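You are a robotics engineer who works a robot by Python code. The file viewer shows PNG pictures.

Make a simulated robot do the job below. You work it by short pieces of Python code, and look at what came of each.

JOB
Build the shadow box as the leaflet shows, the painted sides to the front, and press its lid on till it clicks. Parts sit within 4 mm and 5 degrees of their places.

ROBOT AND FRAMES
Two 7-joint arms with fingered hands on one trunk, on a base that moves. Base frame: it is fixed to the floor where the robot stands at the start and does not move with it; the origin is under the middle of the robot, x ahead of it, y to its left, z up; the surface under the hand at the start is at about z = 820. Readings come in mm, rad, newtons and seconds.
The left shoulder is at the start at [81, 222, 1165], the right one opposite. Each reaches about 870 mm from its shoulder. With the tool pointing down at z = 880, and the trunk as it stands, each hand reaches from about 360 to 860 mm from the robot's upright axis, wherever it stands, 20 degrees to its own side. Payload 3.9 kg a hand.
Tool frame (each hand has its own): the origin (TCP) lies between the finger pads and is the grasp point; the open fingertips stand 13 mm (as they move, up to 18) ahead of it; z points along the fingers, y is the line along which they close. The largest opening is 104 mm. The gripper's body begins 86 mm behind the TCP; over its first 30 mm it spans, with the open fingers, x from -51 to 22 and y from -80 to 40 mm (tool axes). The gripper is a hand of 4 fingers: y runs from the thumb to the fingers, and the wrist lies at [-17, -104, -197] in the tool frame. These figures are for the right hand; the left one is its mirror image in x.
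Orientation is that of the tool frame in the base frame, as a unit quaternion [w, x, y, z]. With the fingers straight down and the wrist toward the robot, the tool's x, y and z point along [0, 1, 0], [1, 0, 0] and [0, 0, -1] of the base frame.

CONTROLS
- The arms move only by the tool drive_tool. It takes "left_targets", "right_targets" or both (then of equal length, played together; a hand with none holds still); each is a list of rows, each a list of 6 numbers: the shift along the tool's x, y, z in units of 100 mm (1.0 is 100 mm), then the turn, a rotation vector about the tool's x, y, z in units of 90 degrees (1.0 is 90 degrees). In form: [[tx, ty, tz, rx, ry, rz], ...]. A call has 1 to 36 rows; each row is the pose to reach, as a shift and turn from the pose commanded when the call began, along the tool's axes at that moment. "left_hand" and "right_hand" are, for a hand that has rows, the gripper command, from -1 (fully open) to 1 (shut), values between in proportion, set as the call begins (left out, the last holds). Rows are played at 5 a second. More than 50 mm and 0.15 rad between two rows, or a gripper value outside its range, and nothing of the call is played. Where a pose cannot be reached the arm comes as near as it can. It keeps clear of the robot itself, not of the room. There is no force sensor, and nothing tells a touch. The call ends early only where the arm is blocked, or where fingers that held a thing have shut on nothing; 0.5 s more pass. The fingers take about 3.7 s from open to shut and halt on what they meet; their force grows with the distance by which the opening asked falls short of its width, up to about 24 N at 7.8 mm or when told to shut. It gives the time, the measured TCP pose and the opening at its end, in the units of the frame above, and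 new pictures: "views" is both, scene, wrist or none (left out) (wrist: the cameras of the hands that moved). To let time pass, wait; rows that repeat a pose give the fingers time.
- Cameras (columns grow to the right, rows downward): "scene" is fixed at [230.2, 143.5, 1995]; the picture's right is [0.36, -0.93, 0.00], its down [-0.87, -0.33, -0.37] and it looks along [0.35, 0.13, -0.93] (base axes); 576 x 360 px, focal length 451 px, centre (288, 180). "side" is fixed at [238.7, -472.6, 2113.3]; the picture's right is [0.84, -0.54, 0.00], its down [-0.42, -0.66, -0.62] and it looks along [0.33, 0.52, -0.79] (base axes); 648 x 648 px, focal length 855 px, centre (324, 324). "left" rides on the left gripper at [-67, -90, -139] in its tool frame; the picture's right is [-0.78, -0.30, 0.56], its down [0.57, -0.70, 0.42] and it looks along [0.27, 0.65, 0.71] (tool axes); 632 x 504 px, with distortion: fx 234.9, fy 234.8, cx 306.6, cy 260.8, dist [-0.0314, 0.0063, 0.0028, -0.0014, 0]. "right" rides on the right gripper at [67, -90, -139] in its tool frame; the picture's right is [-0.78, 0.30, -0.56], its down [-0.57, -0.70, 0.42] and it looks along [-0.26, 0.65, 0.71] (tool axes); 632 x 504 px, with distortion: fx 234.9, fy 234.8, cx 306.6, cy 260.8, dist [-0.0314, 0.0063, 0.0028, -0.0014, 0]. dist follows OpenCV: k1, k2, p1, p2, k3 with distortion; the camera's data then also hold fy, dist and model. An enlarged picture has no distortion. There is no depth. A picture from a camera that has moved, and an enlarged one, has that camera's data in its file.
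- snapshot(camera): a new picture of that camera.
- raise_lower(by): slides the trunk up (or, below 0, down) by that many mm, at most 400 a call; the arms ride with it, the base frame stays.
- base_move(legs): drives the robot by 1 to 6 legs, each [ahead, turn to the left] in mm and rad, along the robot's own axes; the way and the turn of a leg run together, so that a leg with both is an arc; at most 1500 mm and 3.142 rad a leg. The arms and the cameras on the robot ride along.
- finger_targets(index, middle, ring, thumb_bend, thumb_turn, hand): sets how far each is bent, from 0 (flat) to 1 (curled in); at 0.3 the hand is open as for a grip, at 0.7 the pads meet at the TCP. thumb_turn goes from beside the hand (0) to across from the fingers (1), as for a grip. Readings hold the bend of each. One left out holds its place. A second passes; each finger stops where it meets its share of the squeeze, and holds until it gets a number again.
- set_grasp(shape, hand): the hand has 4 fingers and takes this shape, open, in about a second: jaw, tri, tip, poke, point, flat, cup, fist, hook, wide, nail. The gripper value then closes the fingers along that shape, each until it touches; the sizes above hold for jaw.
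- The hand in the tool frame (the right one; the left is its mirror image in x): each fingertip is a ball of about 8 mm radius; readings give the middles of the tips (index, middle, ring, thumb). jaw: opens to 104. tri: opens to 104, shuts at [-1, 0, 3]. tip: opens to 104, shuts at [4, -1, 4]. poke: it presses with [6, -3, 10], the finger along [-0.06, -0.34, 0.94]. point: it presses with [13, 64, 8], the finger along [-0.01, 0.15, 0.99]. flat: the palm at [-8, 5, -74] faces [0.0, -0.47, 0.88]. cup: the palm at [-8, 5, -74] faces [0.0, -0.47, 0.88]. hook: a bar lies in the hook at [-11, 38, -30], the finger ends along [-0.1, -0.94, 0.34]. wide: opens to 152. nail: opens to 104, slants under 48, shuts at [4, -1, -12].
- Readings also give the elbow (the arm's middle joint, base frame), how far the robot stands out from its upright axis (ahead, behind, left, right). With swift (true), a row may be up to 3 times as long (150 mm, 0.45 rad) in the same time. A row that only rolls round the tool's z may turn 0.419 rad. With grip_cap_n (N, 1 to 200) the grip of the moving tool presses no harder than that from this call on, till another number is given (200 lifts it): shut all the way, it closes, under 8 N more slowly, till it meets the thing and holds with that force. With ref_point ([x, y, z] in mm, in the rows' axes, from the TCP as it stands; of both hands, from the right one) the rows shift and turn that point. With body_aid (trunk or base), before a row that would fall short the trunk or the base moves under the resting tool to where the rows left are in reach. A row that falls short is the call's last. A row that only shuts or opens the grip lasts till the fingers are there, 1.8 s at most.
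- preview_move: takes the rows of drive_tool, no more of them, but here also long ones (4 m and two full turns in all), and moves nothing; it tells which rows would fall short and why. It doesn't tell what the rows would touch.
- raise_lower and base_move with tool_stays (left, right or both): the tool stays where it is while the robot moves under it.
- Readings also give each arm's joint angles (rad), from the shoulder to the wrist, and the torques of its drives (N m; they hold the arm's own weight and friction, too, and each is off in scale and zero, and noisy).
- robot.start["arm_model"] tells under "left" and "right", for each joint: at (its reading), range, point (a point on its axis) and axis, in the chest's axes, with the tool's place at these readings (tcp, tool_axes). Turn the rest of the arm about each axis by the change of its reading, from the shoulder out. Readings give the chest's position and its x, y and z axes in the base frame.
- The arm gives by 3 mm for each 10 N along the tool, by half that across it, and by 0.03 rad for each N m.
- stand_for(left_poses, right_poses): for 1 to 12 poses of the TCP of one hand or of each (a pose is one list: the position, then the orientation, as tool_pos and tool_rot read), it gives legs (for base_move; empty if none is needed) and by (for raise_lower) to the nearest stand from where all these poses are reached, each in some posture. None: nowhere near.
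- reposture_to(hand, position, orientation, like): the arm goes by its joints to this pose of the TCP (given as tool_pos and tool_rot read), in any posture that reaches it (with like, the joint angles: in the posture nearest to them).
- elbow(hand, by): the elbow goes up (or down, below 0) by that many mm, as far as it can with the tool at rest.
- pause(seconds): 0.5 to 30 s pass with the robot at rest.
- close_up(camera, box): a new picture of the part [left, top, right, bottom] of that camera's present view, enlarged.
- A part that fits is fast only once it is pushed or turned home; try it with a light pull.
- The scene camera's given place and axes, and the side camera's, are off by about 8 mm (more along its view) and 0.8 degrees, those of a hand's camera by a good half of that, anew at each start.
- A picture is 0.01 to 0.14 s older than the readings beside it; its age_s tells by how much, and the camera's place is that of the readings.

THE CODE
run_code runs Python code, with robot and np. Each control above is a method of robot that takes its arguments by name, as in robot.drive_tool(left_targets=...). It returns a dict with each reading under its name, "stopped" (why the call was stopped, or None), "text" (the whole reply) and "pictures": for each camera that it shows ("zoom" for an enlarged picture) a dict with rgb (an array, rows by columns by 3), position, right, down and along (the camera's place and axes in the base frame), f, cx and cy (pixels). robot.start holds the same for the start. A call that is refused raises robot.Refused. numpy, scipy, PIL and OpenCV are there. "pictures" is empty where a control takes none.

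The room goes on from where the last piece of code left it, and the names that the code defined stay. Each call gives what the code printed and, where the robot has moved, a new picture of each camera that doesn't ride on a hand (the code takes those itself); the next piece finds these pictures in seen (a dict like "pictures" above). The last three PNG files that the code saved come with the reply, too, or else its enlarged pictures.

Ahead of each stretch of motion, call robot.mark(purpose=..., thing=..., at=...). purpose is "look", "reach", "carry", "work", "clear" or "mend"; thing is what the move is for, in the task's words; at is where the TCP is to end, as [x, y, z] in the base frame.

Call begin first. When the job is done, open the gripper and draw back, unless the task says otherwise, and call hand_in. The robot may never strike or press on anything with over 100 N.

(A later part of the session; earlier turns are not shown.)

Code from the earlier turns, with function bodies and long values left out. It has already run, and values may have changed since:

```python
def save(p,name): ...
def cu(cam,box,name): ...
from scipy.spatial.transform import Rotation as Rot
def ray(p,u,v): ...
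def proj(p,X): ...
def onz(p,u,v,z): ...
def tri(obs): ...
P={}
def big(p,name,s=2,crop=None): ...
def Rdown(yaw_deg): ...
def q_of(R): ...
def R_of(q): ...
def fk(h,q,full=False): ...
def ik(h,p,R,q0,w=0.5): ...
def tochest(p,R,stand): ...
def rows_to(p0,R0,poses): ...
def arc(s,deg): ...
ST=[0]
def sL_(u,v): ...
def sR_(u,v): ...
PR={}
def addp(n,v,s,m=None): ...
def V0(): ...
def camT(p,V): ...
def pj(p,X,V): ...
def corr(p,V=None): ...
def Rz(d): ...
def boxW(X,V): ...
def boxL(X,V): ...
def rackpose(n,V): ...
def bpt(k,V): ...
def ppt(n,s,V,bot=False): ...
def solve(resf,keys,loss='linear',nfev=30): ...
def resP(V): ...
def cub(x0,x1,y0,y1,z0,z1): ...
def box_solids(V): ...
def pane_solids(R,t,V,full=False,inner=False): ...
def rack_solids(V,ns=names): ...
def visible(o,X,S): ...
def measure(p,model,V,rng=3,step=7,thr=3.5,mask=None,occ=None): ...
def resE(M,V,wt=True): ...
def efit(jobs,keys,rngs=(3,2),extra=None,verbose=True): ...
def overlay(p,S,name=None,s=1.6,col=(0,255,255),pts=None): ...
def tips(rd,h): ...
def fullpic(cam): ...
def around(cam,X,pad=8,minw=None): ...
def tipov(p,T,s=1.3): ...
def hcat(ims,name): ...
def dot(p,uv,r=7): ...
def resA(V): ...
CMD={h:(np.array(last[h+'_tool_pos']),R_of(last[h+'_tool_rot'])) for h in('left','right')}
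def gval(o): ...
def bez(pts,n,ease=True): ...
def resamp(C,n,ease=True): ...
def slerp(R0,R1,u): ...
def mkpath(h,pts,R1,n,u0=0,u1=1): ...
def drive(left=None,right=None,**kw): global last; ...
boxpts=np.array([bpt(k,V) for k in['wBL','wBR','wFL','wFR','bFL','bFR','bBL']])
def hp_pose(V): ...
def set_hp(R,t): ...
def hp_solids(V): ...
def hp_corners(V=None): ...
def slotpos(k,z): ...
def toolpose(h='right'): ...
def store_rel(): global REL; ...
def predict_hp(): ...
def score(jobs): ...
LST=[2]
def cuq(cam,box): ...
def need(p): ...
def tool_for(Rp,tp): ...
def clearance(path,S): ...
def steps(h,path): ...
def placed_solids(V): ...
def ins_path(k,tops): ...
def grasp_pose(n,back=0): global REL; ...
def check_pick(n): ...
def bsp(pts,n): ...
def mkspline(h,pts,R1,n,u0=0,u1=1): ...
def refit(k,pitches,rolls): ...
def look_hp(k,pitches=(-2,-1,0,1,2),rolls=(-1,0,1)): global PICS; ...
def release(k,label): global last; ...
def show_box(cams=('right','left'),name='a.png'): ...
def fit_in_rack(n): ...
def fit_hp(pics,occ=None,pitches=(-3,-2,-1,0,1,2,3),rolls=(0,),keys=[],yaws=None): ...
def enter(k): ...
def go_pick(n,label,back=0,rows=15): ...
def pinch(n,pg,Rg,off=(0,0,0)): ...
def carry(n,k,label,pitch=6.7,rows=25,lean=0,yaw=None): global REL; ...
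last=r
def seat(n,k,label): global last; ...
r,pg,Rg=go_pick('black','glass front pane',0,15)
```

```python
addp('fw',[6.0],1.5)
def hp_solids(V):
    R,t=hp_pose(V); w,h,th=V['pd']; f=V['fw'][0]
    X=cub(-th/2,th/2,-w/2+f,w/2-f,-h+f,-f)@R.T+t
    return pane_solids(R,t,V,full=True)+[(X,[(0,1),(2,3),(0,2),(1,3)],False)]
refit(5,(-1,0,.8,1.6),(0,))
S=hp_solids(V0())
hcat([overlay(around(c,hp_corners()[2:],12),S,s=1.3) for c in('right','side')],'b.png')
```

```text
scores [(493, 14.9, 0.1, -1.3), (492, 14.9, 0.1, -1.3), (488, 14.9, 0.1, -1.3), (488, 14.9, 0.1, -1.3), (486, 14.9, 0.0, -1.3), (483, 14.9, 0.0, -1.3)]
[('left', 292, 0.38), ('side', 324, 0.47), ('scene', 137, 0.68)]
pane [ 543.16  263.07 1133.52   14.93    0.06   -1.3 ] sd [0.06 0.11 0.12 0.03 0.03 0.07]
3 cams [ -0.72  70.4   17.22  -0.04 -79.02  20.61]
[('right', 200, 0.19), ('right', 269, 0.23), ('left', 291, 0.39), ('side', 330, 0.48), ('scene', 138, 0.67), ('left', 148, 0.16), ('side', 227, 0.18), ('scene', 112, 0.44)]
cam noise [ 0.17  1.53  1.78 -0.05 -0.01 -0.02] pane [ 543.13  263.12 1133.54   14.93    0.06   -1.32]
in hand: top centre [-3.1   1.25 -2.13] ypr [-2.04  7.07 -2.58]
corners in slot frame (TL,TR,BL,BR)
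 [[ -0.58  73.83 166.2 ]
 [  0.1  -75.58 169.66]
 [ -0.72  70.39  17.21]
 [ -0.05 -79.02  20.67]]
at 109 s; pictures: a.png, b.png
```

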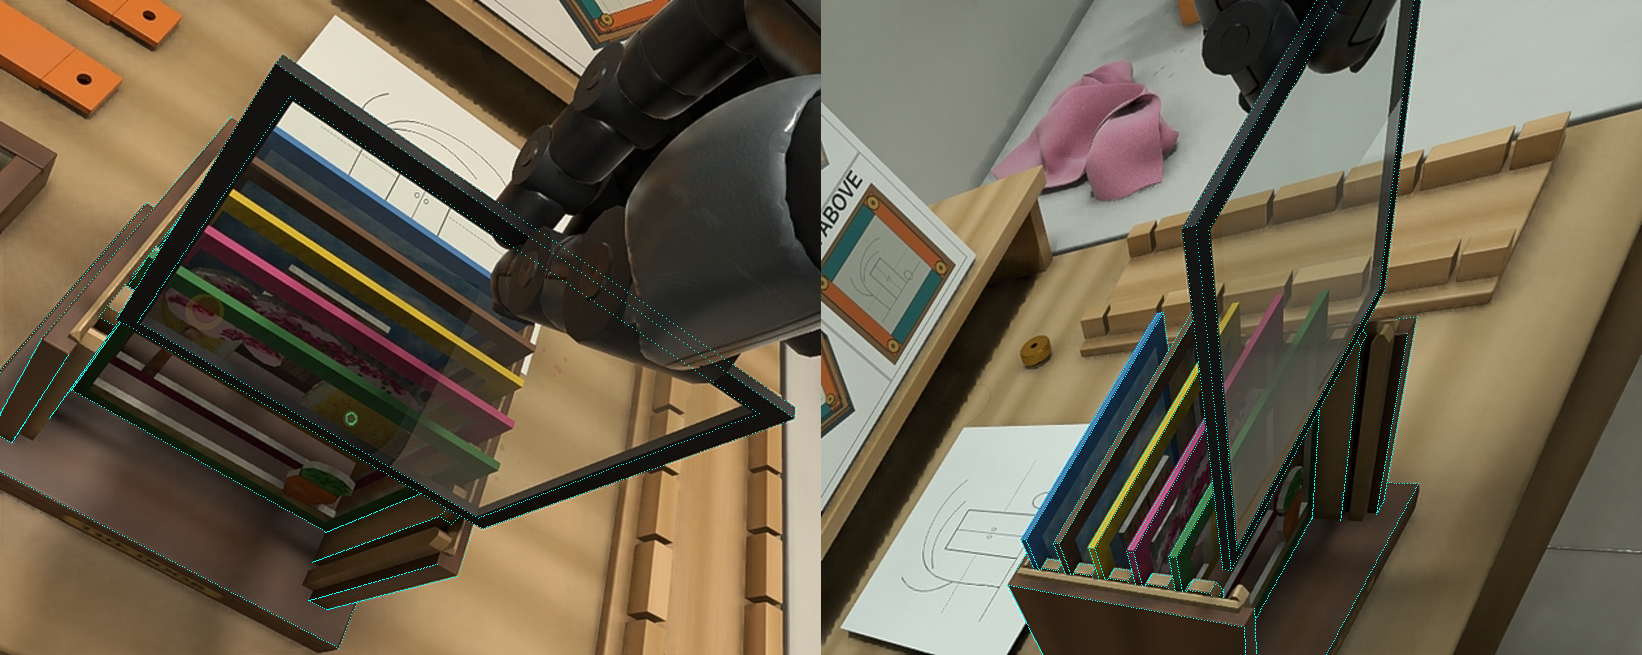

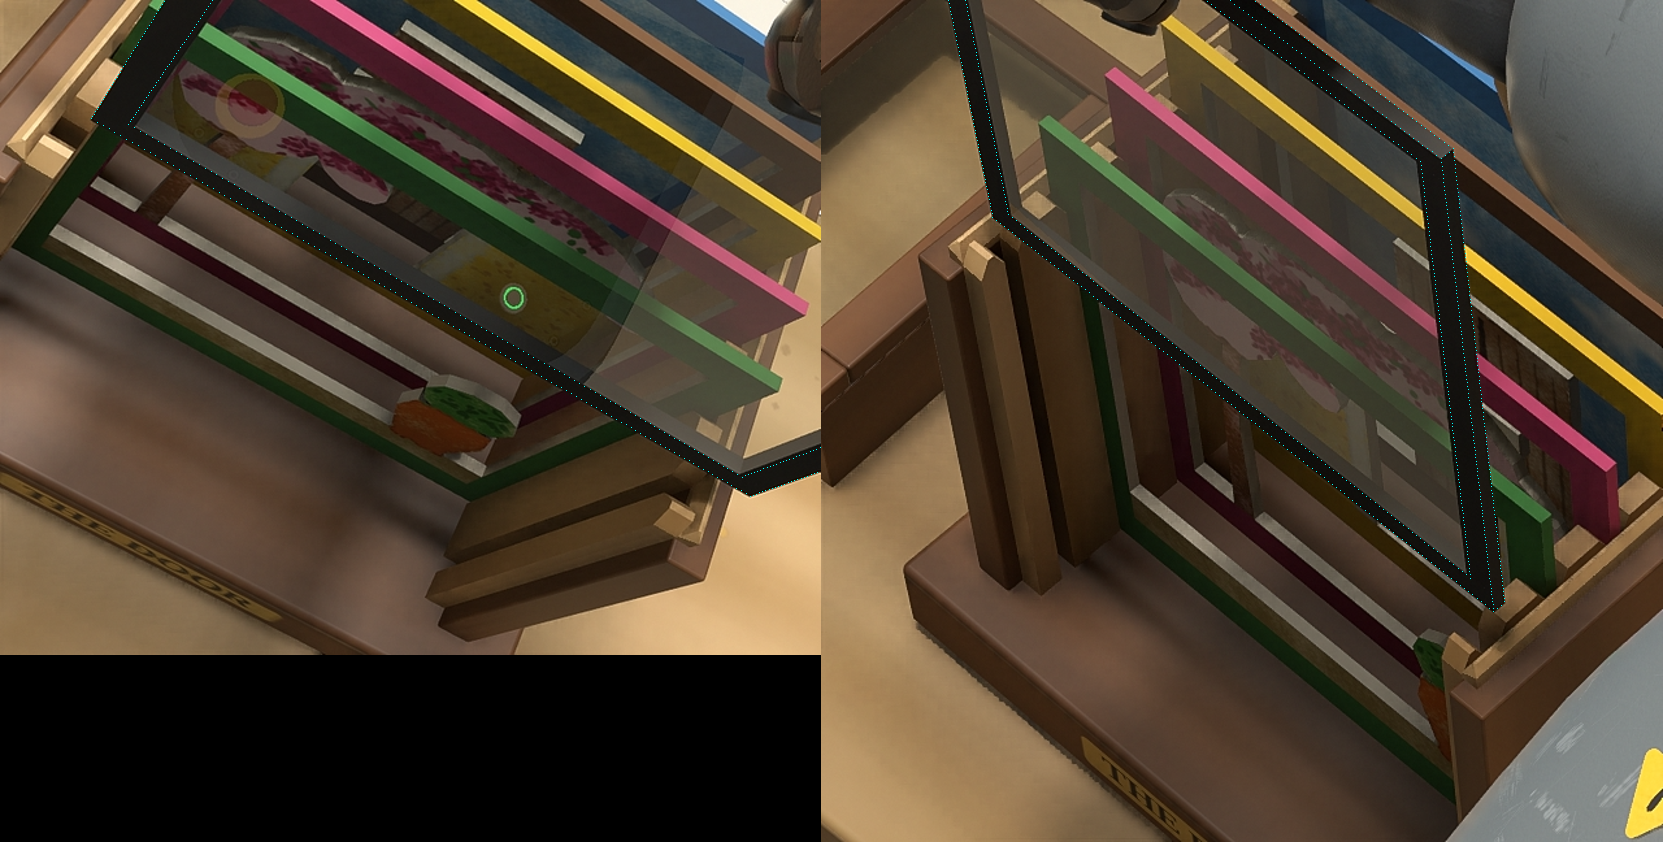

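```python
V=V0(); occb=box_solids(V)+placed_solids(V); occ=hp_solids(V)+placed_solids(V); nk='n_right%d'%ST[0]
efit([(p,hp_solids,dict(occ=occb)) for p in PICS]+[(p,box_solids,dict(occ=occ)) for p in PICS],['hp','fw',nk],(4,3,2,1.5))
print(PR['fw'][0],PR['hp'][0],PR[nk][0]); store_rel(); V=V0()
print(boxL(hp_corners(),V)-[(2.5-5)*V['bd'][7],0,0])
```

```text
[('right', 334, 0.16), ('left', 291, 0.18), ('side', 343, 0.15), ('scene', 139, 0.6), ('right', 200, 0.25), ('left', 148, 0.16), ('side', 227, 0.18), ('scene', 112, 0.44)]
[6.96] [ 543.22  263.21 1133.47   14.91    0.16   -1.34] [-0.02  1.37  1.73 -0.07  0.03 -0.  ]
in hand: top centre [-3.04  1.34 -2.04] ypr [-2.07  7.17 -2.6 ]
[[ -0.45  73.9  166.11]
 [  0.17 -75.52 169.6 ]
 [ -0.85  70.42  17.12]
 [ -0.23 -79.    20.61]]
at 109 s; pictures: none, as the robot has not moved
```

```python
enter(5)
```

```text
right pos [540.8, 265.7, 1089.4] err [-0.42 -1.01  0.47] rot err [-0.27 -0.18  0.03] open 0.1 
 tips [[7.3, 8.3, 4.2], [-11.2, 7.7, 2.9], [-30.2, -4.8, -64.6], [-0.2, -5.4, 3.6]] 
 q [1.848, 0.604, -1.602, 1.808, -2.086, 1.311, -1.337] tq [13.91, 6.6, 9.46, -3.24, -0.53, 0.14, 0.12]
t 111.4 stopped None chest [96.6, 17.0, 1292.3]
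scores [(568, 14.8, 0.0, -0.1), (567, 14.8, 0.0, -0.1), (566, 14.8, 0.0, -0.1), (565, 14.8, 0.0, -0.1), (565, 14.8, 0.0, -0.1), (564, 14.8, 0.0, -0.1)]
[('left', 261, 0.3), ('side', 326, 0.19), ('scene', 123, 0.41)]
pane [ 543.42  264.33 1090.79   14.78    0.02   -0.11] sd [0.06 0.11 0.13 0.03 0.03 0.07]
3 cams [  0.15  74.68 -23.99   0.44 -74.78 -23.72]
[('right', 200, 0.3), ('right', 322, 0.13), ('left', 262, 0.32), ('side', 329, 0.2), ('scene', 122, 0.4), ('left', 135, 0.13), ('side', 219, 0.22), ('scene', 96, 0.41)]
cam noise [-0.73  1.4   0.68 -0.02 -0.03 -0.03] pane [ 543.4   264.38 1090.81   14.78    0.02   -0.15]
in hand: top centre [-2.78  1.66 -1.79] ypr [-1.96  7.19 -2.73]
corners in slot frame (TL,TR,BL,BR)
 [[  0.2   75.   125.  ]
 [  0.48 -74.45 125.39]
 [  0.14  74.62 -24.03]
 [  0.43 -74.84 -23.64]]
at 111 s; pictures: scene, side, a.png
```

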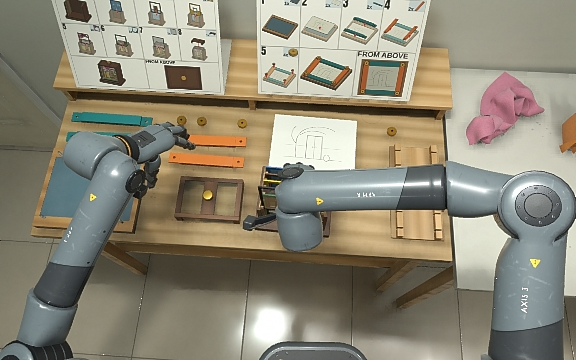

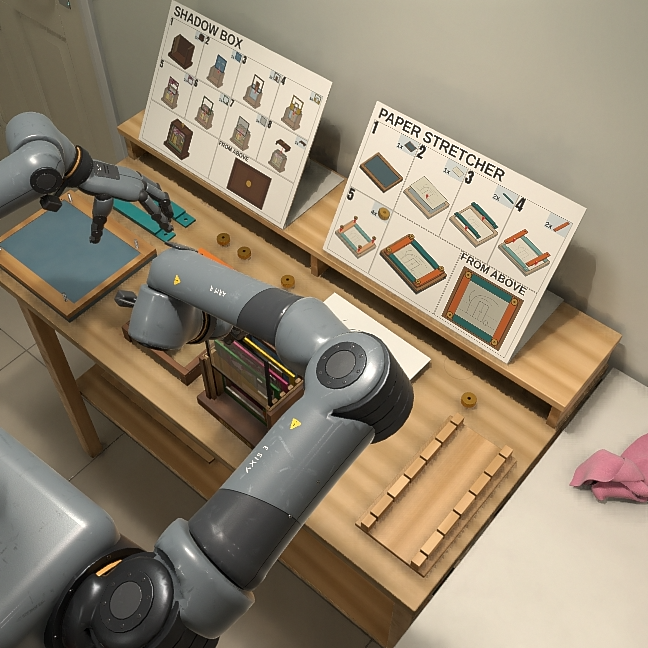

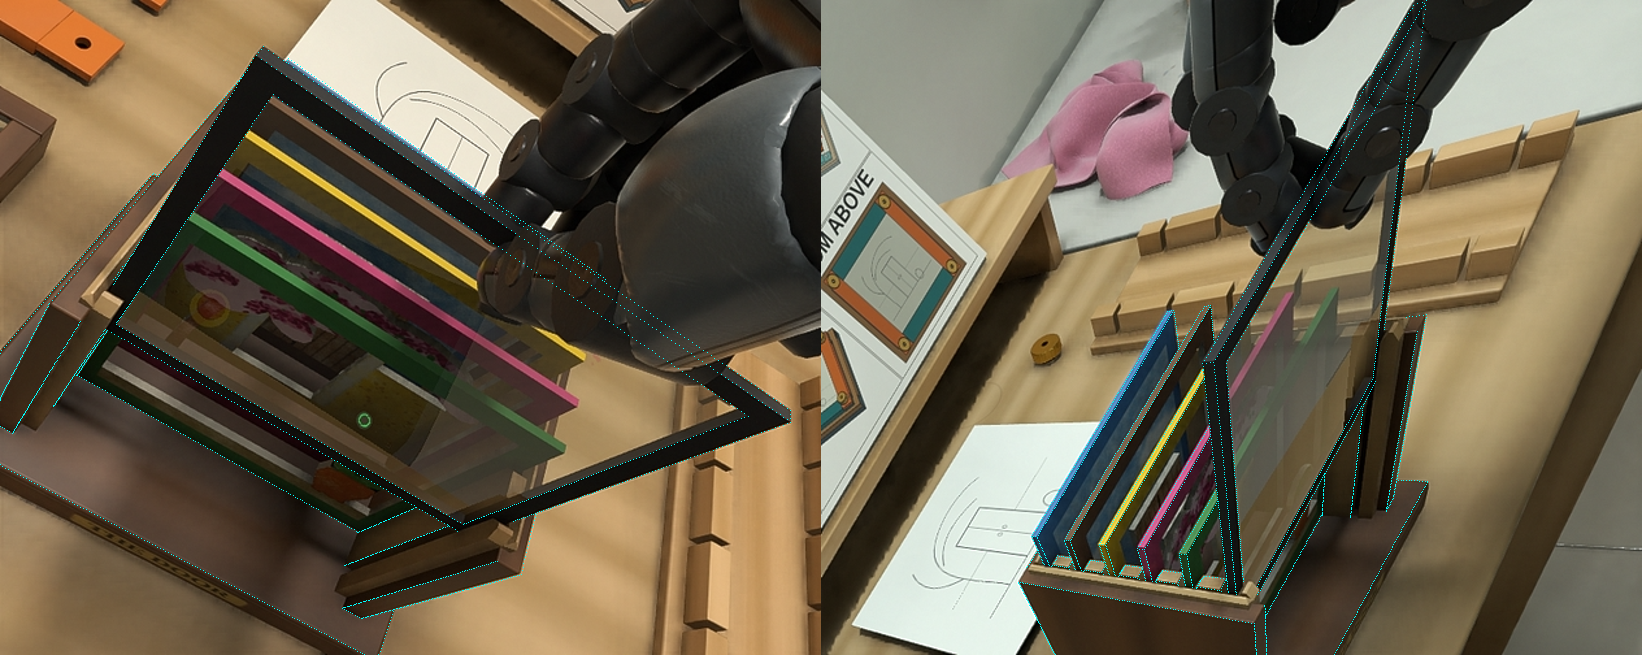

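```python
seat('black',5,'glass front pane')
hcat([overlay(P['left_lid2'],[],s=1.5),overlay(P['left_lid1'],[],s=1.5)],'b.png')
hcat([overlay(P['side_lid1'],[],s=1.5),overlay(P['scene_lid2'],[],s=1.5)],'c.png')
```

```text
right pos [540.7, 264.9, 1004.2] err [-0.26 -1.47  1.77] rot err [0.04 0.03 0.17] open 0.1 
 tips [[7.3, 8.3, 4.2], [-11.9, 7.2, 3.0], [-30.2, -4.8, -64.6], [-0.2, -5.4, 3.6]] 
 q [1.731, 0.494, -1.705, 1.758, -2.25, 1.257, -1.211] tq [14.02, 6.4, 8.72, -2.32, -0.53, 0.17, 0.18]
t 113.6 stopped None chest [96.6, 16.9, 1292.3]
0.6777500000000001 114.6 None [0.67, 0.67, 1.0, 0.65, 1.0] [[7.6, 11.8, 4.2], [-10.9, 11.1, 2.9], [-30.2, -4.8, -64.6], [-2.1, -16.7, 2.3]] [540.6, 265.1, 1004.2]
at 115 s; pictures: scene, side, a.png, b.png, c.png
```

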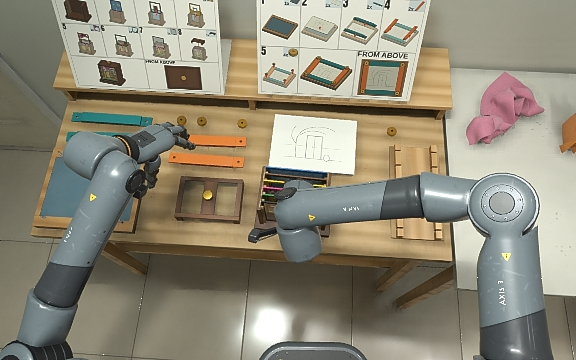

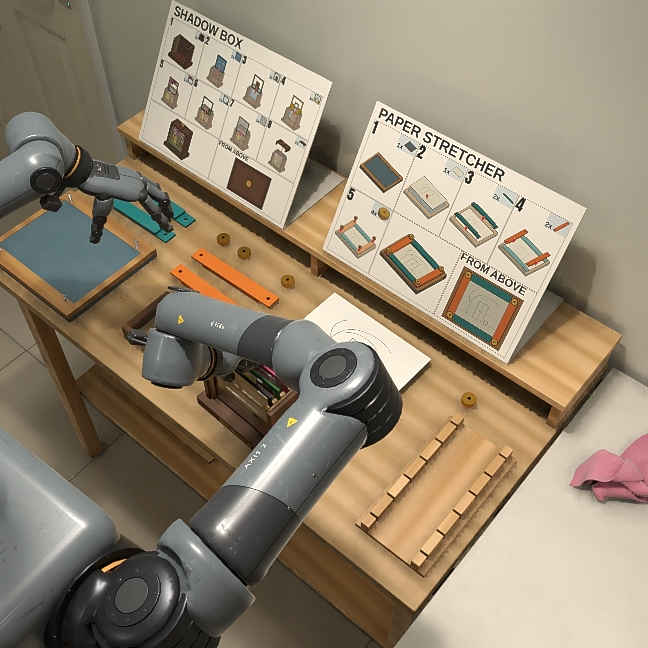

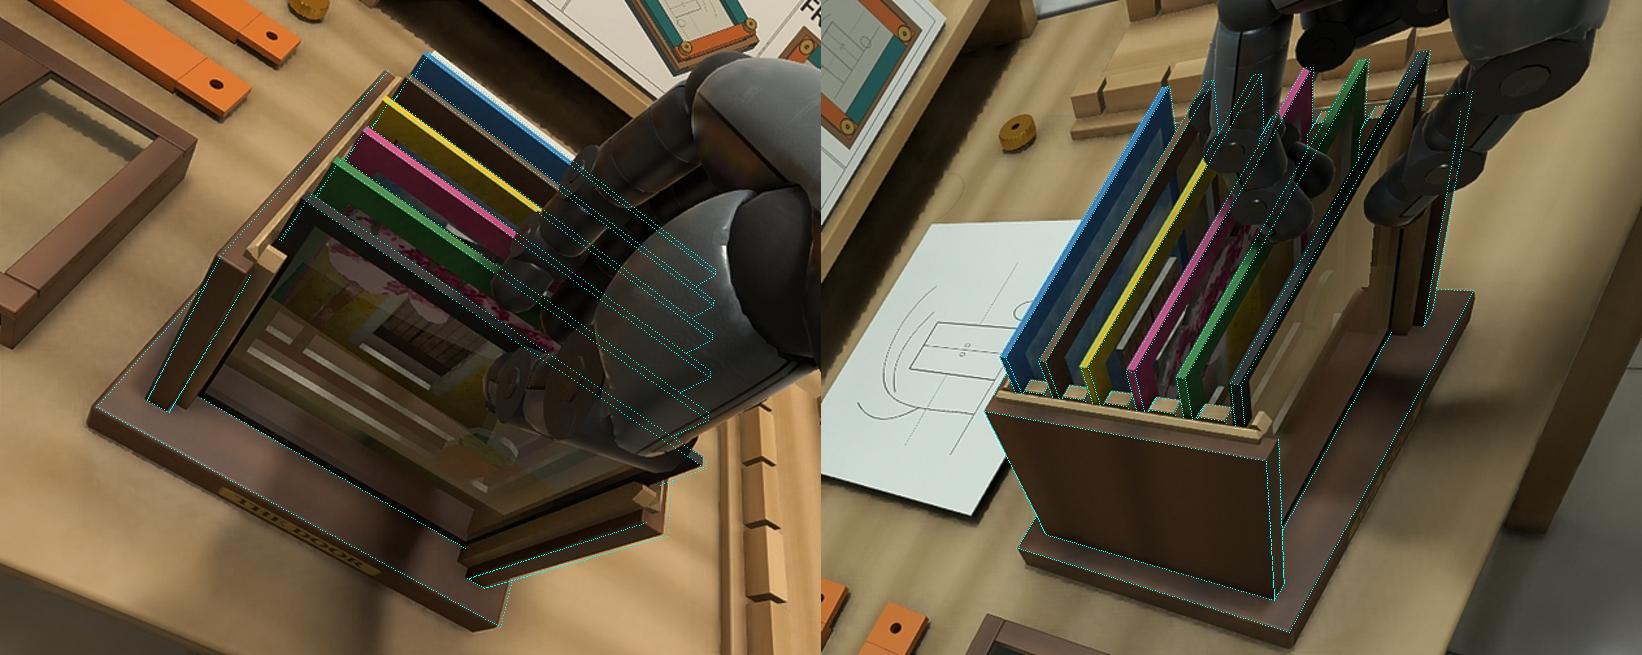

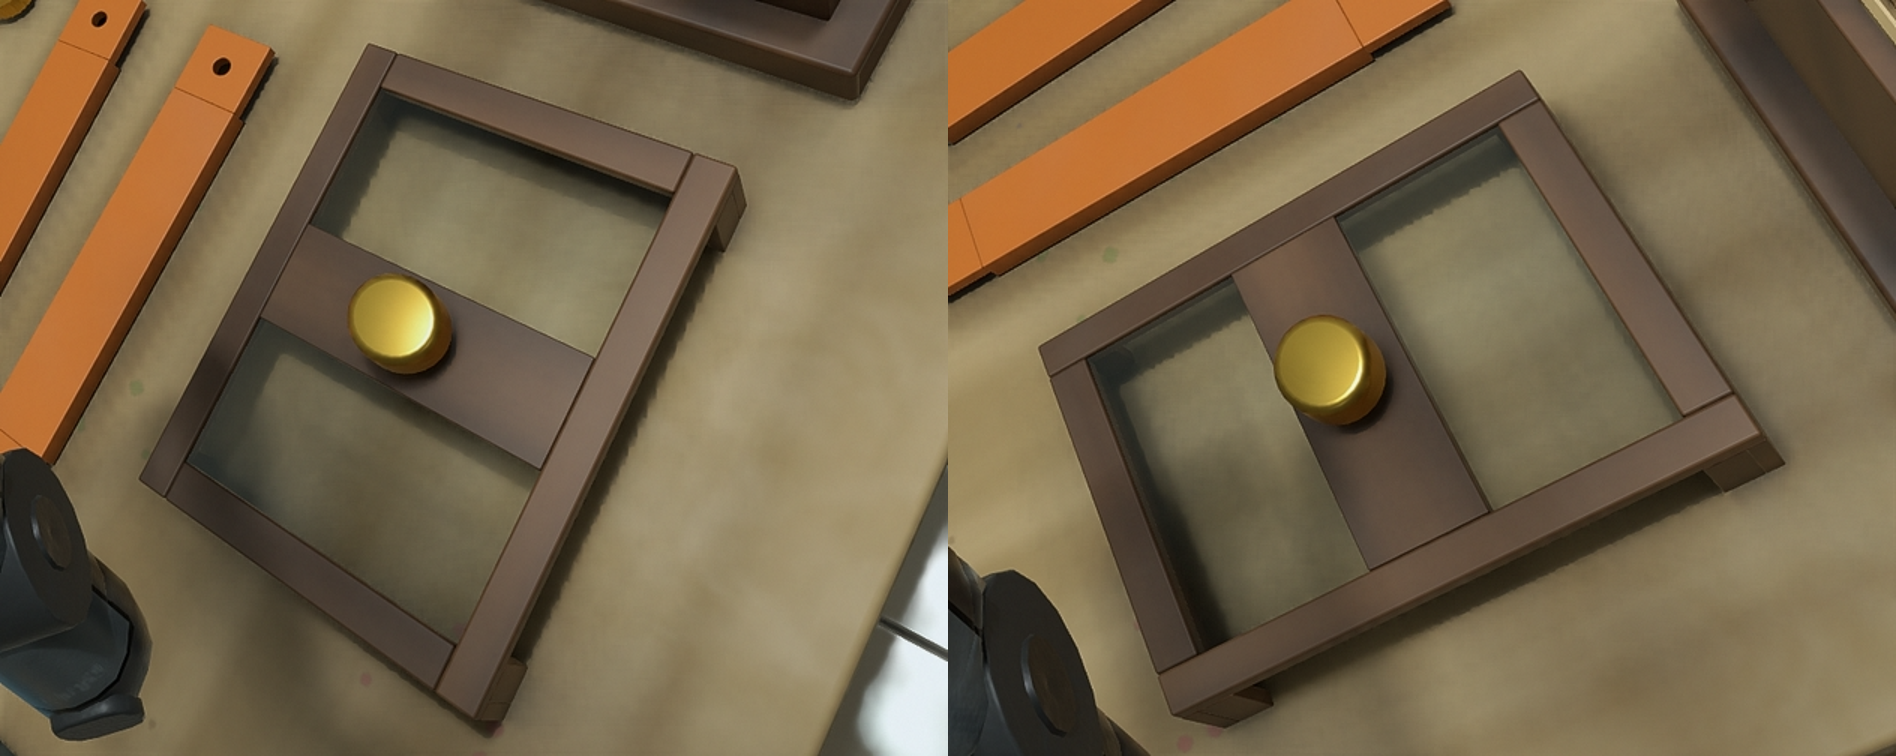

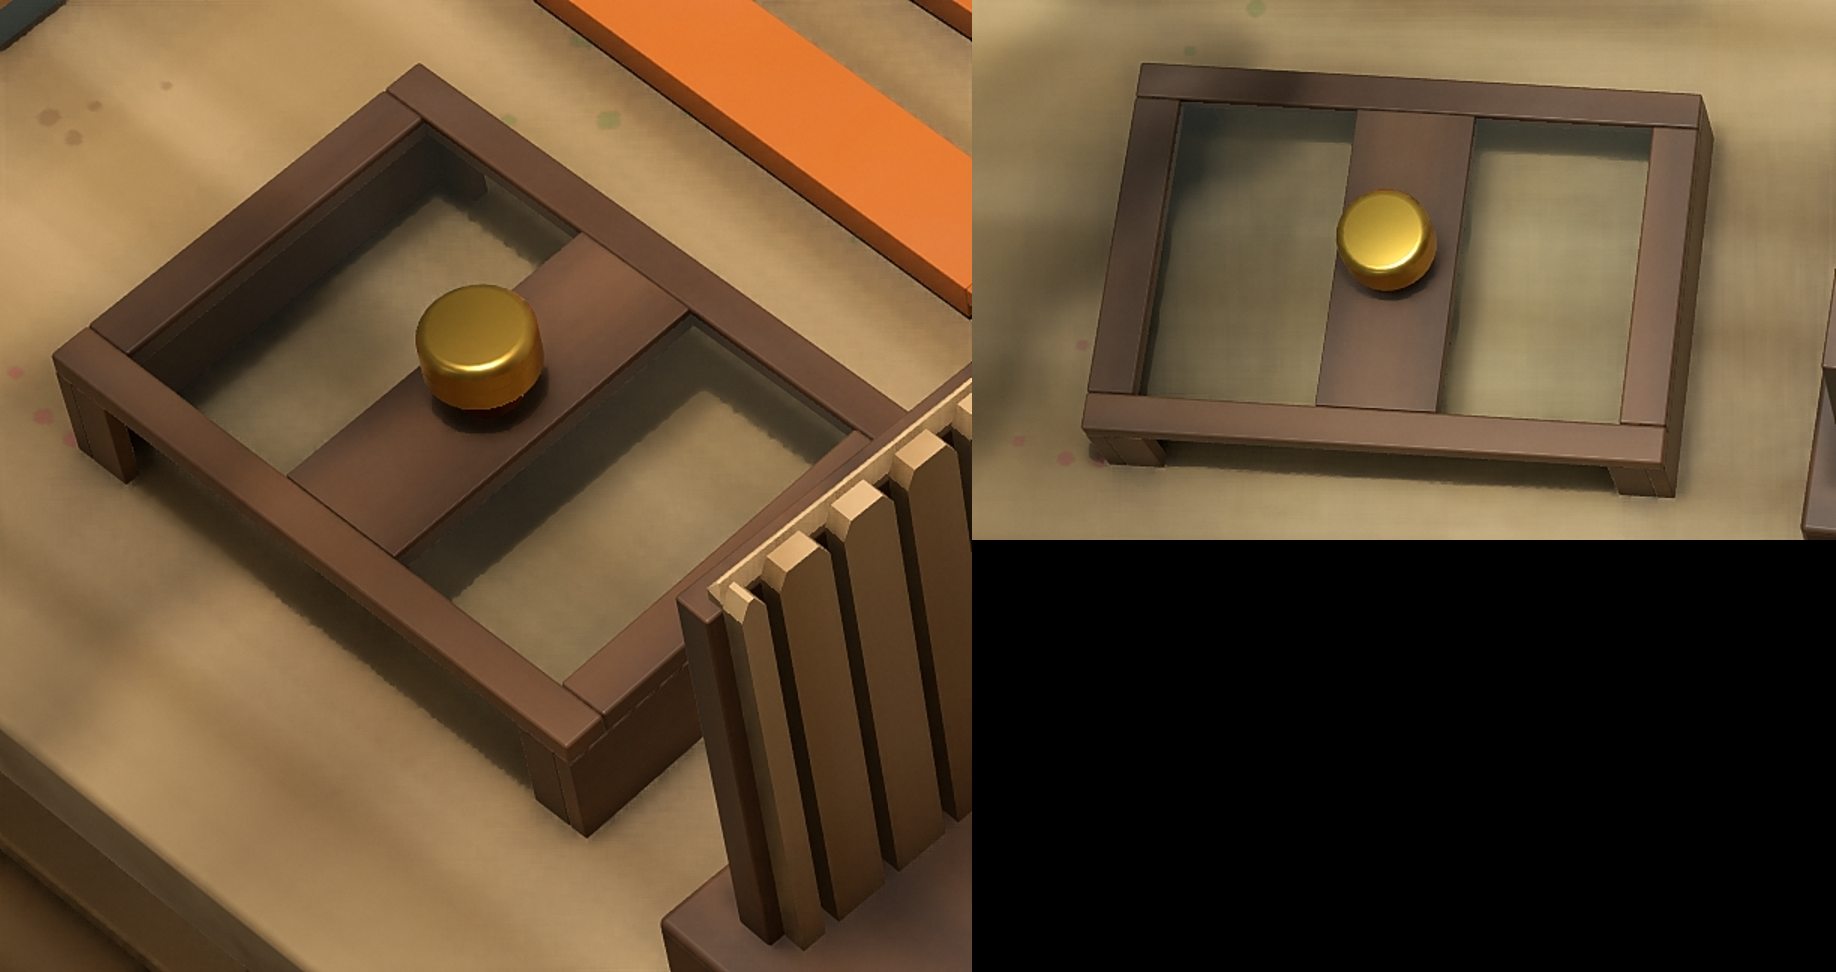

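```python
LO={'left_lid2':(0,dict(BR=(368,44),FR=(737,166),BL=(139,479),FL=(479,721),K=(393,315),gFR=(746,205))),
'left_lid1':(948,dict(BL=(1039,346),BR=(1522,70),FR=(1759,433),FL=(1172,715),K=(1321,360),gFR=(1785,463))),
'side_lid1':(0,dict(BL=(420,63),FL=(52,355),FR=(568,753),gFR=(587,836),K=(478,325))),
'scene_lid2':(972,dict(BL=(1141,63),BR=(1702,95),FL=(1082,430),FR=(1664,464),gFR=(1675,496),K=(1386,227)))}
Lp={}
for k in['BL','BR','FL','FR','gFR','K']:
    X,e=tri([(corr(P[n]),(d[k][0]-o)/1.5,d[k][1]/1.5) for n,(o,d) in LO.items() if k in d]); Lp[k]=X; print(k,X,np.round(e,1))
c=np.mean([Lp[k] for k in['BL','BR','FL','FR']],0); d=Lp['BL']+Lp['FL']-Lp['BR']-Lp['FR']; lyaw=np.degrees(np.arctan2(-d[0],d[1])); print(c,lyaw)
for k in Lp: print(k,(Lp[k]-c)@Rz(lyaw))
addp('lid',np.r_[c,lyaw,0,0],[8,8,8,6,6,6])
# half depth, half width, height, top thick, frame width, half bar, skirt thick, tab inner y, tab thick
addp('ld',[58,85.6,35,5,12,18,6,68,5],3)
def lid_pose(V): q=V['lid']; return Rot.from_euler('ZYX',q[3:],degrees=True).as_matrix(),q[:3]
def lid_solids(V):
    a,b,H,t,f,hb,st,ty,tt=V['ld']; S=[]
    S.append((cub(-a,a,-b,b,-t,0),[(1,3),(5,7),(1,5),(3,7)]))
    S.append((cub(-a,a,-ty,ty,-t,0),[(0,2),(4,6)],False))
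    for s in(1,-1):
        S.append((cub(-a+f,a-f,s*hb,s*(b-f),-1,0),[(1,3),(5,7),(1,5),(3,7)],False))
        S.append((cub(-a,a,s*(b-st),s*b,-H,0),[(2,3),(6,7),(2,6)]))
        for e in(1,-1): S.append((cub(e*(a-tt),e*a,s*ty,s*b,-H,-t),[(4,5),(4,6),(0,4),(0,1)]))
    S.append((cub(-15,15,-15,15,0,26),[]))
    R,tr=lid_pose(V); return [(s[0]@R.T+tr,)+tuple(s[1:]) for s in S]
lj=[(P[n],lid_solids) for n in list(LO)+['left_lid']]
M,sd=efit(lj,['lid','ld'],(5,4,3,2)); print(PR['lid'][0],PR['ld'][0],sd)
hcat([overlay(P[n],lid_solids(V0()),s=1.5) for n in('side_lid1','left_lid2')],'a.png')
pk=around('right',[Lp['K'],Lp['FR'],Lp['BR'],Lp['gFR']],25); overlay(pk,lid_solids(V0()),'b.png',s=1.8)
z1=cu('side',[255,125,315,185],'c.png')
```

```text
BL [555.38 594.69 856.07] [0.1 0.2 0.3 0.1]
BR [606.98 431.87 853.63] [0.2 0.2 0. ]
FL [444.1  559.35 857.42] [0.6 0.5 0.5 0.3]
FR [495.79 397.03 854.37] [0.3 0.9 0.2 0.6]
gFR [495.59 397.21 820.66] [0.3 0.3 0.3 0.5]
K [525.93 495.34 880.98] [0.6 0.5 0.4 0.9]
[525.56 495.73 855.37] 17.62436970180446
BL [58.38 85.28  0.7 ]
BR [ 58.26 -85.52  -1.75]
FL [-58.38  85.3    2.05]
FR [-58.26 -85.06  -1.  ]
gFR [-58.4  -84.83 -34.71]
K [ 0.23 -0.48 25.61]
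[('left', 393, 0.64), ('left', 424, 0.5), ('side', 454, 0.19), ('scene', 407, 0.23), ('left', 278, 0.22)]
[525.4  496.01 856.91  17.38   0.12   0.12] [58.11 85.19 36.81  7.08 12.35 17.8   6.   68.88  4.34] {'lid': array([0.04, 0.05, 0.1 , 0.03, 0.09, 0.06]), 'ld': array([0.04, 0.05, 0.2 , 0.18, 0.05, 0.05, 3.  , 0.19, 0.26])}
at 115 s; pictures: a.png, b.png, c.png
```

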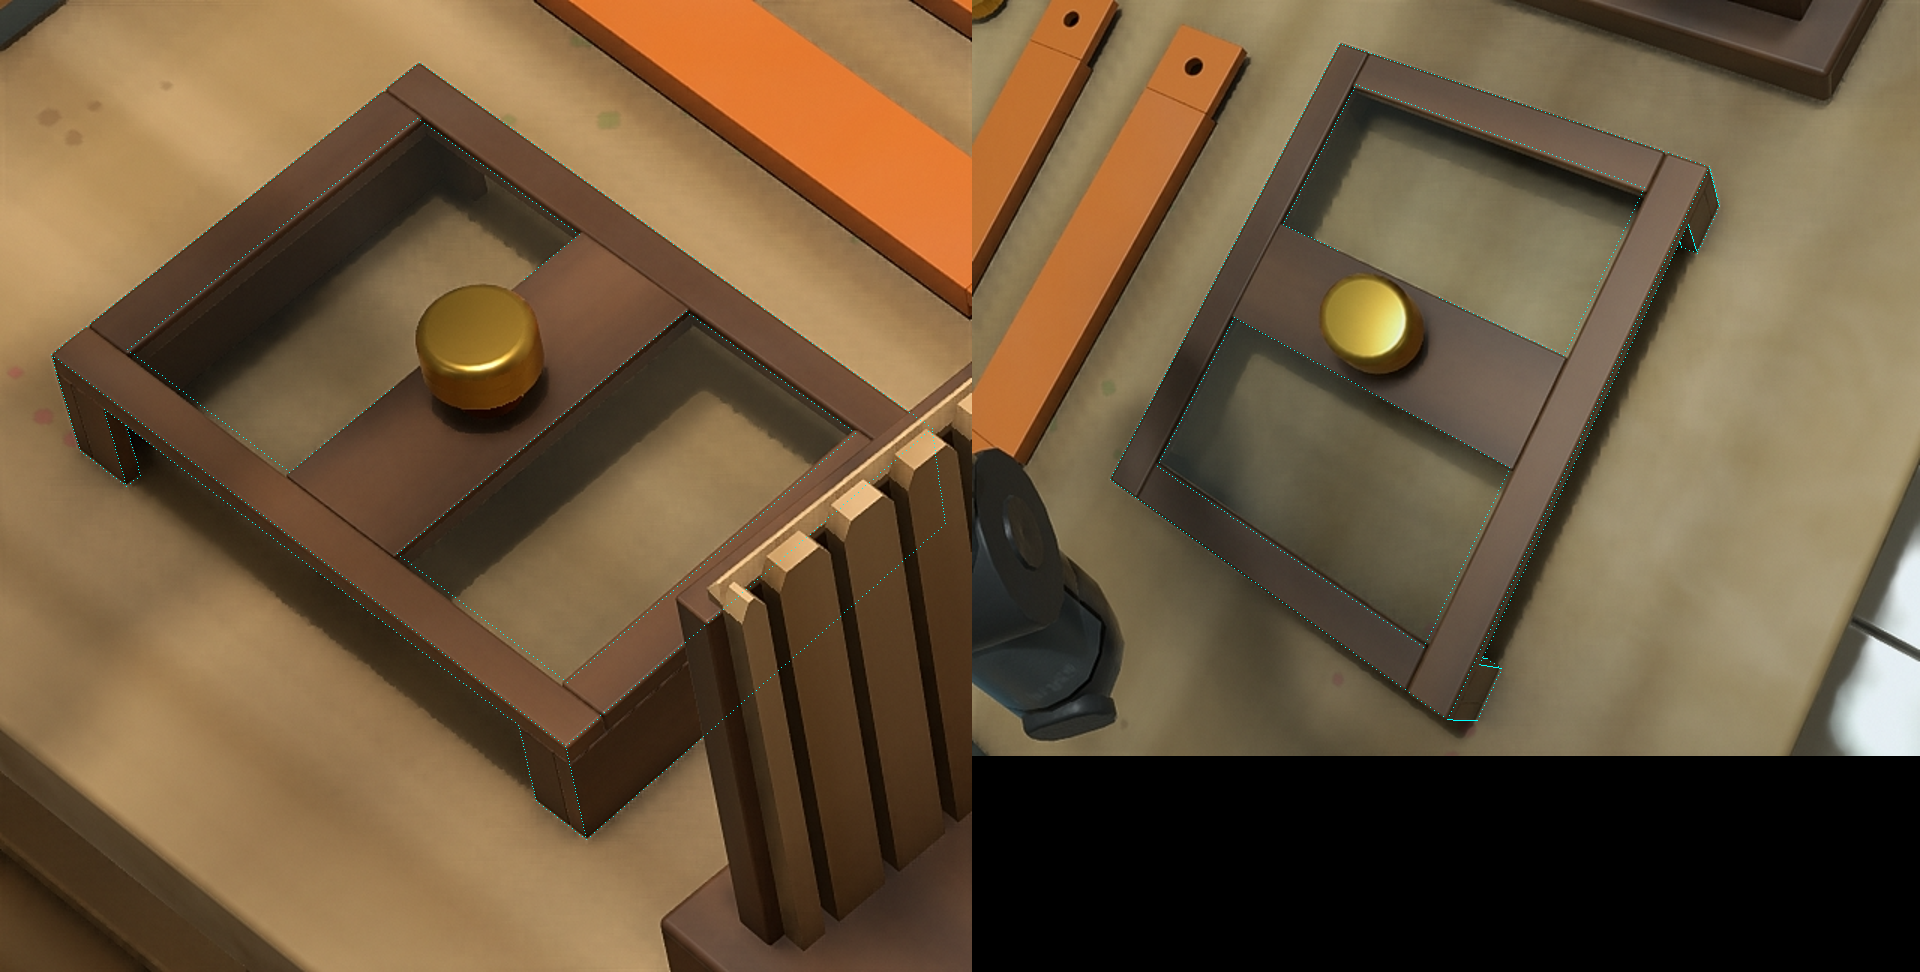

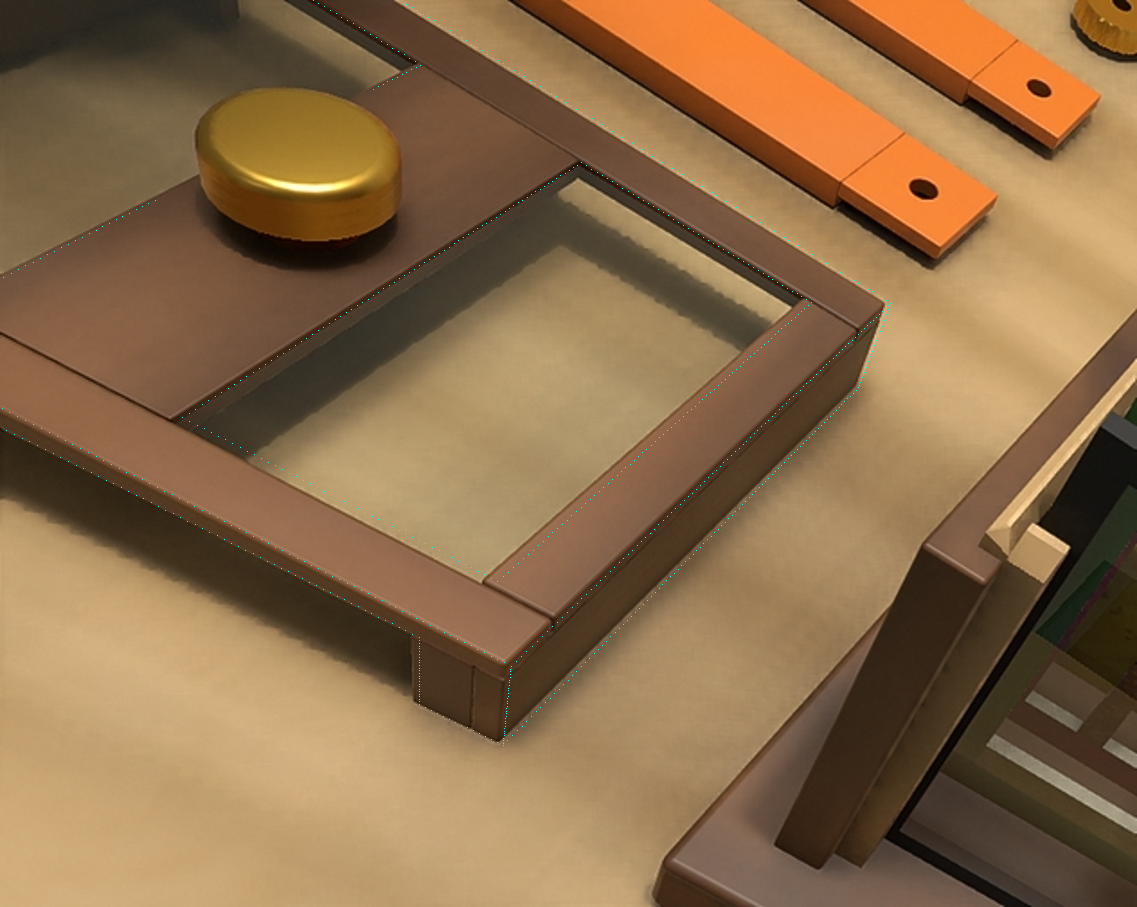

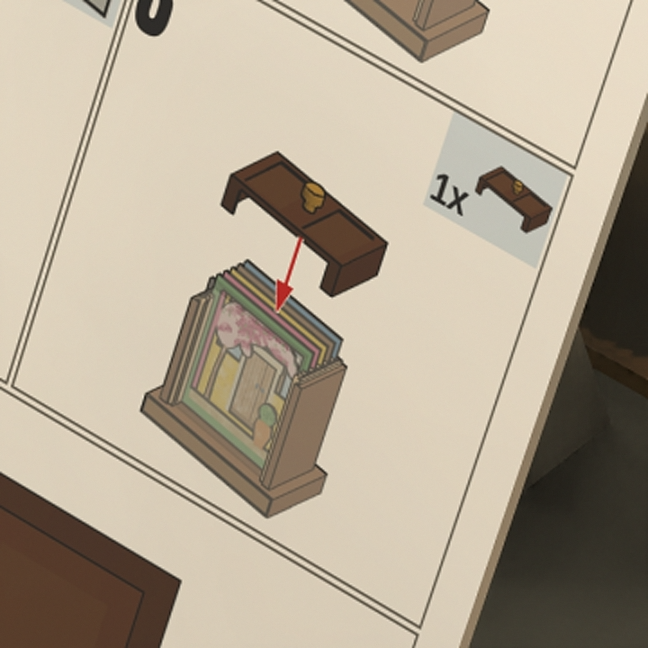

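```python
PR['lid'][2][4:]=0.05; PR['ld'][0][3]=5.5
lj2=lj+[(pk,lid_solids),(pk,box_solids)]
M,sd=efit(lj2[-2:],['n_right%d'%ST[0]],(5,3,2))
M,sd=efit(lj2,['lid','ld','n_right%d'%ST[0]],(3,2,1.5)); print(PR['lid'][0],PR['ld'][0])
V=V0(); R,t=lid_pose(V); th=np.linspace(0,2*np.pi,40)
def ring(r,z): return np.stack([r*np.cos(th),r*np.sin(th),z+0*th],1)@R.T+t
pts=np.r_[ring(15,12),ring(15,23),ring(12,26)]
def cropov(p,X,pts,w=110,s=3.2):
    im=overlay(p,[],s=s,pts=pts); u=pj(p,X,V0())[0]*s; return im.crop((int(u[0]-w*s),int(u[1]-w*s*.8),int(u[0]+w*s),int(u[1]+w*s*.8)))
hcat([cropov(p,t+[0,0,18],pts,80) for p in(P['side_lid1'],pk,P['left_lid2'])],'a.png')
# skirt thickness from the seam on the front face
def onplane(p,uv,n,X0):
    o,d=ray(corr(p),*uv); return o+d*((X0-o)@n)/(d@n)
a=V['ld'][0]
for p,uv in[(pk,(472/1.8,700/1.8)),(pk,(415/1.8,680/1.8)),(pk,(504/1.8,710/1.8)),(P['side_lid1'],(563/1.5,795/1.5)),(P['scene_lid2'],((1653-972)/1.5,485/1.5))]:
    print((onplane(p,uv,R[:,0],t-R[:,0]*a)-t)@R)
# lead-in strip of the box
for a_,b_,c_ in[((117,570),(488,325),None),((131,590),(493,335),None),((123,607),(484,353),None),((657,96),(73,50),None),((675,108),(77,52),None)]:
    p,u,v=sR_(*a_); X,e=tri([(corr(p),u,v),(corr(P['left_boxR']),*b_)]); print('strip',boxL(X,V),np.round(e,1))
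for uv in[(235,432),(287,50),(868,499),(900,109),(262,425),(838,486),(870,110)]: print('scene',boxL(onz(corr(P['scene_box1']),uv[0]/2,uv[1]/2,V['box'][2]+5),V))
Cr=R_of(last['right_tool_rot']).T@np.stack([pk['right'],pk['down'],pk['along']],1)
for pos,yw in [((-10,-280,1020),45),((-10,-280,980),45),((0,-270,980),55),((-10,-290,1000),40)]:
    p=boxW([pos[0],pos[1],0],V);p[2]=pos[2];Rt=Rdown(yw); o=p+Rt@[67,-90,-139];C=Rt@Cr
    X=boxW([(x,y,z) for x in(58,-58) for y in(85,-85) for z in(0,75)],V); c=(X-o)@C
    print(p,yw,np.round(c[:,:2]/c[:,2:]*235+[307,261]).astype(int).tolist(),robot.preview_move(right_targets=rows_to(*CMD['right'],[(CMD['right'][0]+[0,0,50],CMD['right'][1]),(p,Rt)]))['text'][:60])
```

```text
[('right', 343, 0.35), ('right', 216, 0.98)]
[('left', 362, 0.49), ('left', 432, 0.47), ('side', 446, 0.3), ('scene', 401, 0.2), ('left', 273, 0.25), ('right', 342, 0.19), ('right', 207, 0.79)]
[525.45 496.1  856.74  17.32   0.03   0.01] [58.07 85.27 36.75  7.16 12.91 17.82  6.   68.87  4.16]
[-58.07 -79.97 -22.55]
[-58.07 -69.25 -26.26]
[-58.07 -85.98 -19.92]
[-58.07 -80.12 -24.17]
[-58.07 -80.71 -24.52]
strip [-53.51 -79.05   7.59] [0.8 0.8]
strip [-52.15 -79.54   1.14] [1.1 1.1]
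strip [-51.31 -77.38  -5.23] [0.4 0.4]
strip [ 51.44 -78.46   6.94] [0.1 0.1]
strip [ 53.78 -79.53   2.53] [0.2 0.2]
scene [-53.5   79.25   5.  ]
scene [51.9  79.76  5.  ]
scene [-53.97 -80.47   5.  ]
scene [ 52.31 -80.4    5.  ]
scene [-50.93  72.73   5.  ]
scene [-51.38 -72.74   5.  ]
scene [ 51.2 -72.7   5. ]
[ 647.82    2.   1020.  ] 45 [[169, 43], [179, -35], [235, 152], [261, 93], [36, 3], [7, -128], [117, 151], [115, 60]] every row is in reach
right fingertips at the last pose, as 
[647.82   2.   980.  ] 45 [[173, 5], [186, -93], [247, 123], [281, 49], [22, -58], [-18, -241], [116, 109], [113, -23]] every row is in reach
right fingertips at the last pose, as 
[654.96  14.2  980.  ] 55 [[224, 37], [246, -41], [273, 141], [311, 75], [107, -20], [101, -152], [153, 116], [164, 2]] every row is in reach
right fingertips at the last pose, as 
[ 650.36   -7.68 1000.  ] 40 [[134, 4], [136, -98], [220, 126], [245, 54], [-35, -52], [-103, -244], [85, 125], [67, 2]] every row is in reach
right fingertips at the last pose, as
at 115 s; pictures: scene, side, a.png
```

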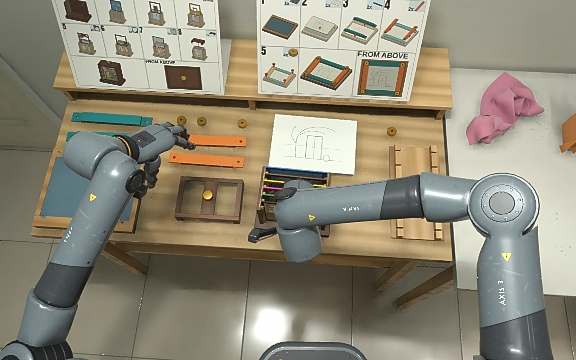

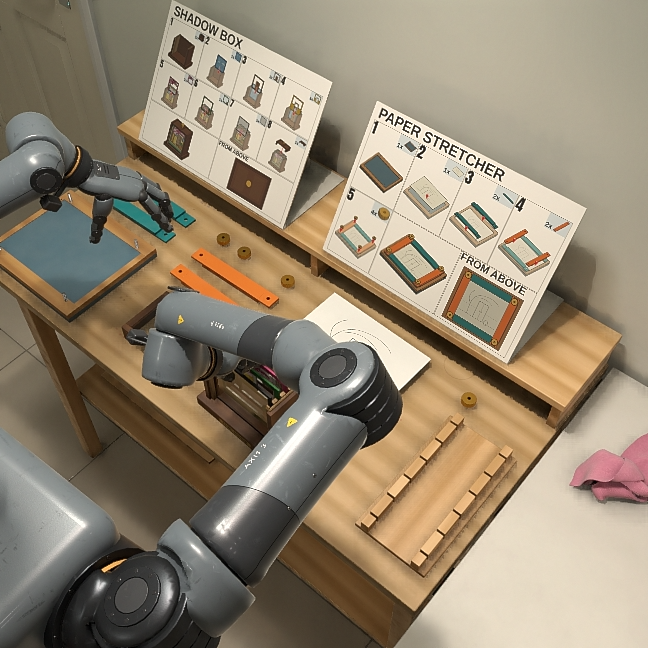

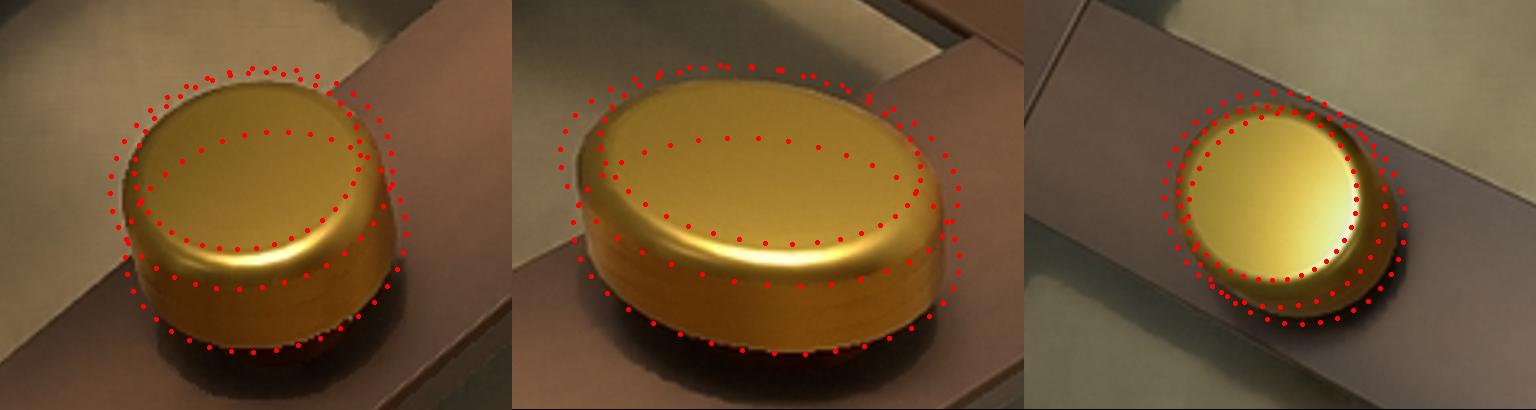

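```python
V=V0(); Rl,tl=lid_pose(V)
RgL=Rz(17.3)@Rot.from_euler('y',-2,degrees=True).as_matrix()@Rdown(0)
pgL=tl+[0,0,16.3]-RgL@[0.6,0.5,3.6]
n=17
p0=CMD['right'][0]
rp=mkpath('right',[p0+[0,0,55],p0+[0,0,70],[650,5,1075],[650,5,1060]],Rdown(48),n,.15,1)
lp=mkpath('left',[pgL+[0,0,130],pgL+[0,0,30]],RgL,n,0,.85)
pb=np.r_[V['box'][:2],0]; Rb2=Rz(-2.6)@RgL
pv=robot.preview_move(left_targets=rows_to(*CMD['left'],lp+[(pgL,RgL),(pgL+[0,0,205],RgL),(pb+[0,0,1082],Rb2),(pb+[0,0,1005],Rb2)]),right_targets=rows_to(*CMD['right'],rp+[rp[-1]]*4))['text']
print(pv,steps('right',rp).max(),steps('left',lp).max(),pgL)
assert pv.startswith('every row')
robot.mark(purpose='reach',thing='lid',at=list(pgL))
r=robot.set_grasp(shape='tri',hand='left')
r=drive(left=lp,right=rp,left_hand=gval(44)); LST[0]=None
def lid_corners(V=None):
    V=V or V0(); R,t=lid_pose(V); a,b,H=V['ld'][:3]
    return np.array([[x,y,z] for z in(0,-H) for x in(a,-a) for y in(b,-b)])@R.T+t
P['left_lid3']=around('left',lid_corners(),10)
hcat([overlay(P['left_lid3'],lid_solids(V0()),s=1.4),overlay(around('right',np.r_[boxpts,boxpts[:4]+[0,0,40]],10),box_solids(V)+placed_solids(V),s=1.4)],'a.png')
TL=tips(last,'left'); print((TL-tl)@Rl)
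hcat([tipov(around(c,np.r_[TL,[tl]]),TL) for c in('side','scene')],'b.png')
```

```text
every row is in reach
left fingertips at the last pose, as now bent (base frame): [[648.0, 279.0, 1005.0], [643.0, 301.0, 1004.0], [637.0, 324.0, 1009.0], [530.0, 260.0, 1003.0]]
right fingertips at the last pose, as now bent (base frame): [[651.0, 18.0, 1057.0], [665.0, 5.0, 1058.0], [668.0, -20.0, 1125.0], [640.0, -9.0, 1058.0]] 29.52164824765828 19.299446285082936 [525.03 495.34 876.62]
left pos [525.4, 495.1, 907.3] err [ 0.37 -0.24  0.68] rot err [ 0.32 -0.33  0.11] open 44.7 
 tips [[-8.7, 29.1, 3.6], [11.3, 30.5, 4.3], [29.3, -6.6, -54.7], [0.0, -30.7, 1.4]] 
 q [0.105, 0.88, -0.431, 1.895, 0.445, -0.97, 0.632] tq [12.54, 8.1, 5.34, 6.46, -0.83, 0.91, 0.1]
right pos [650.0, 6.4, 1062.0] err [0.  1.4 2. ] rot err [-0.26 -0.02 -0.2 ] open 14.4 
 tips [[7.6, 11.8, 4.2], [-10.9, 11.1, 2.9], [-30.2, -4.8, -64.6], [-2.1, -16.7, 2.3]] 
 q [1.71, 1.58, -1.927, 1.991, -1.555, 0.532, -2.873] tq [11.51, 2.38, 8.95, -2.08, 0.79, -0.43, 0.09]
t 119.4 stopped None chest [96.5, 16.7, 1292.3]
[[ 28.87  -9.58  48.17]
 [ 30.27  10.43  47.6 ]
 [ -9.33  28.17 105.03]
 [-30.98  -0.97  47.86]]
at 119 s; pictures: scene, side, a.png, b.png
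```

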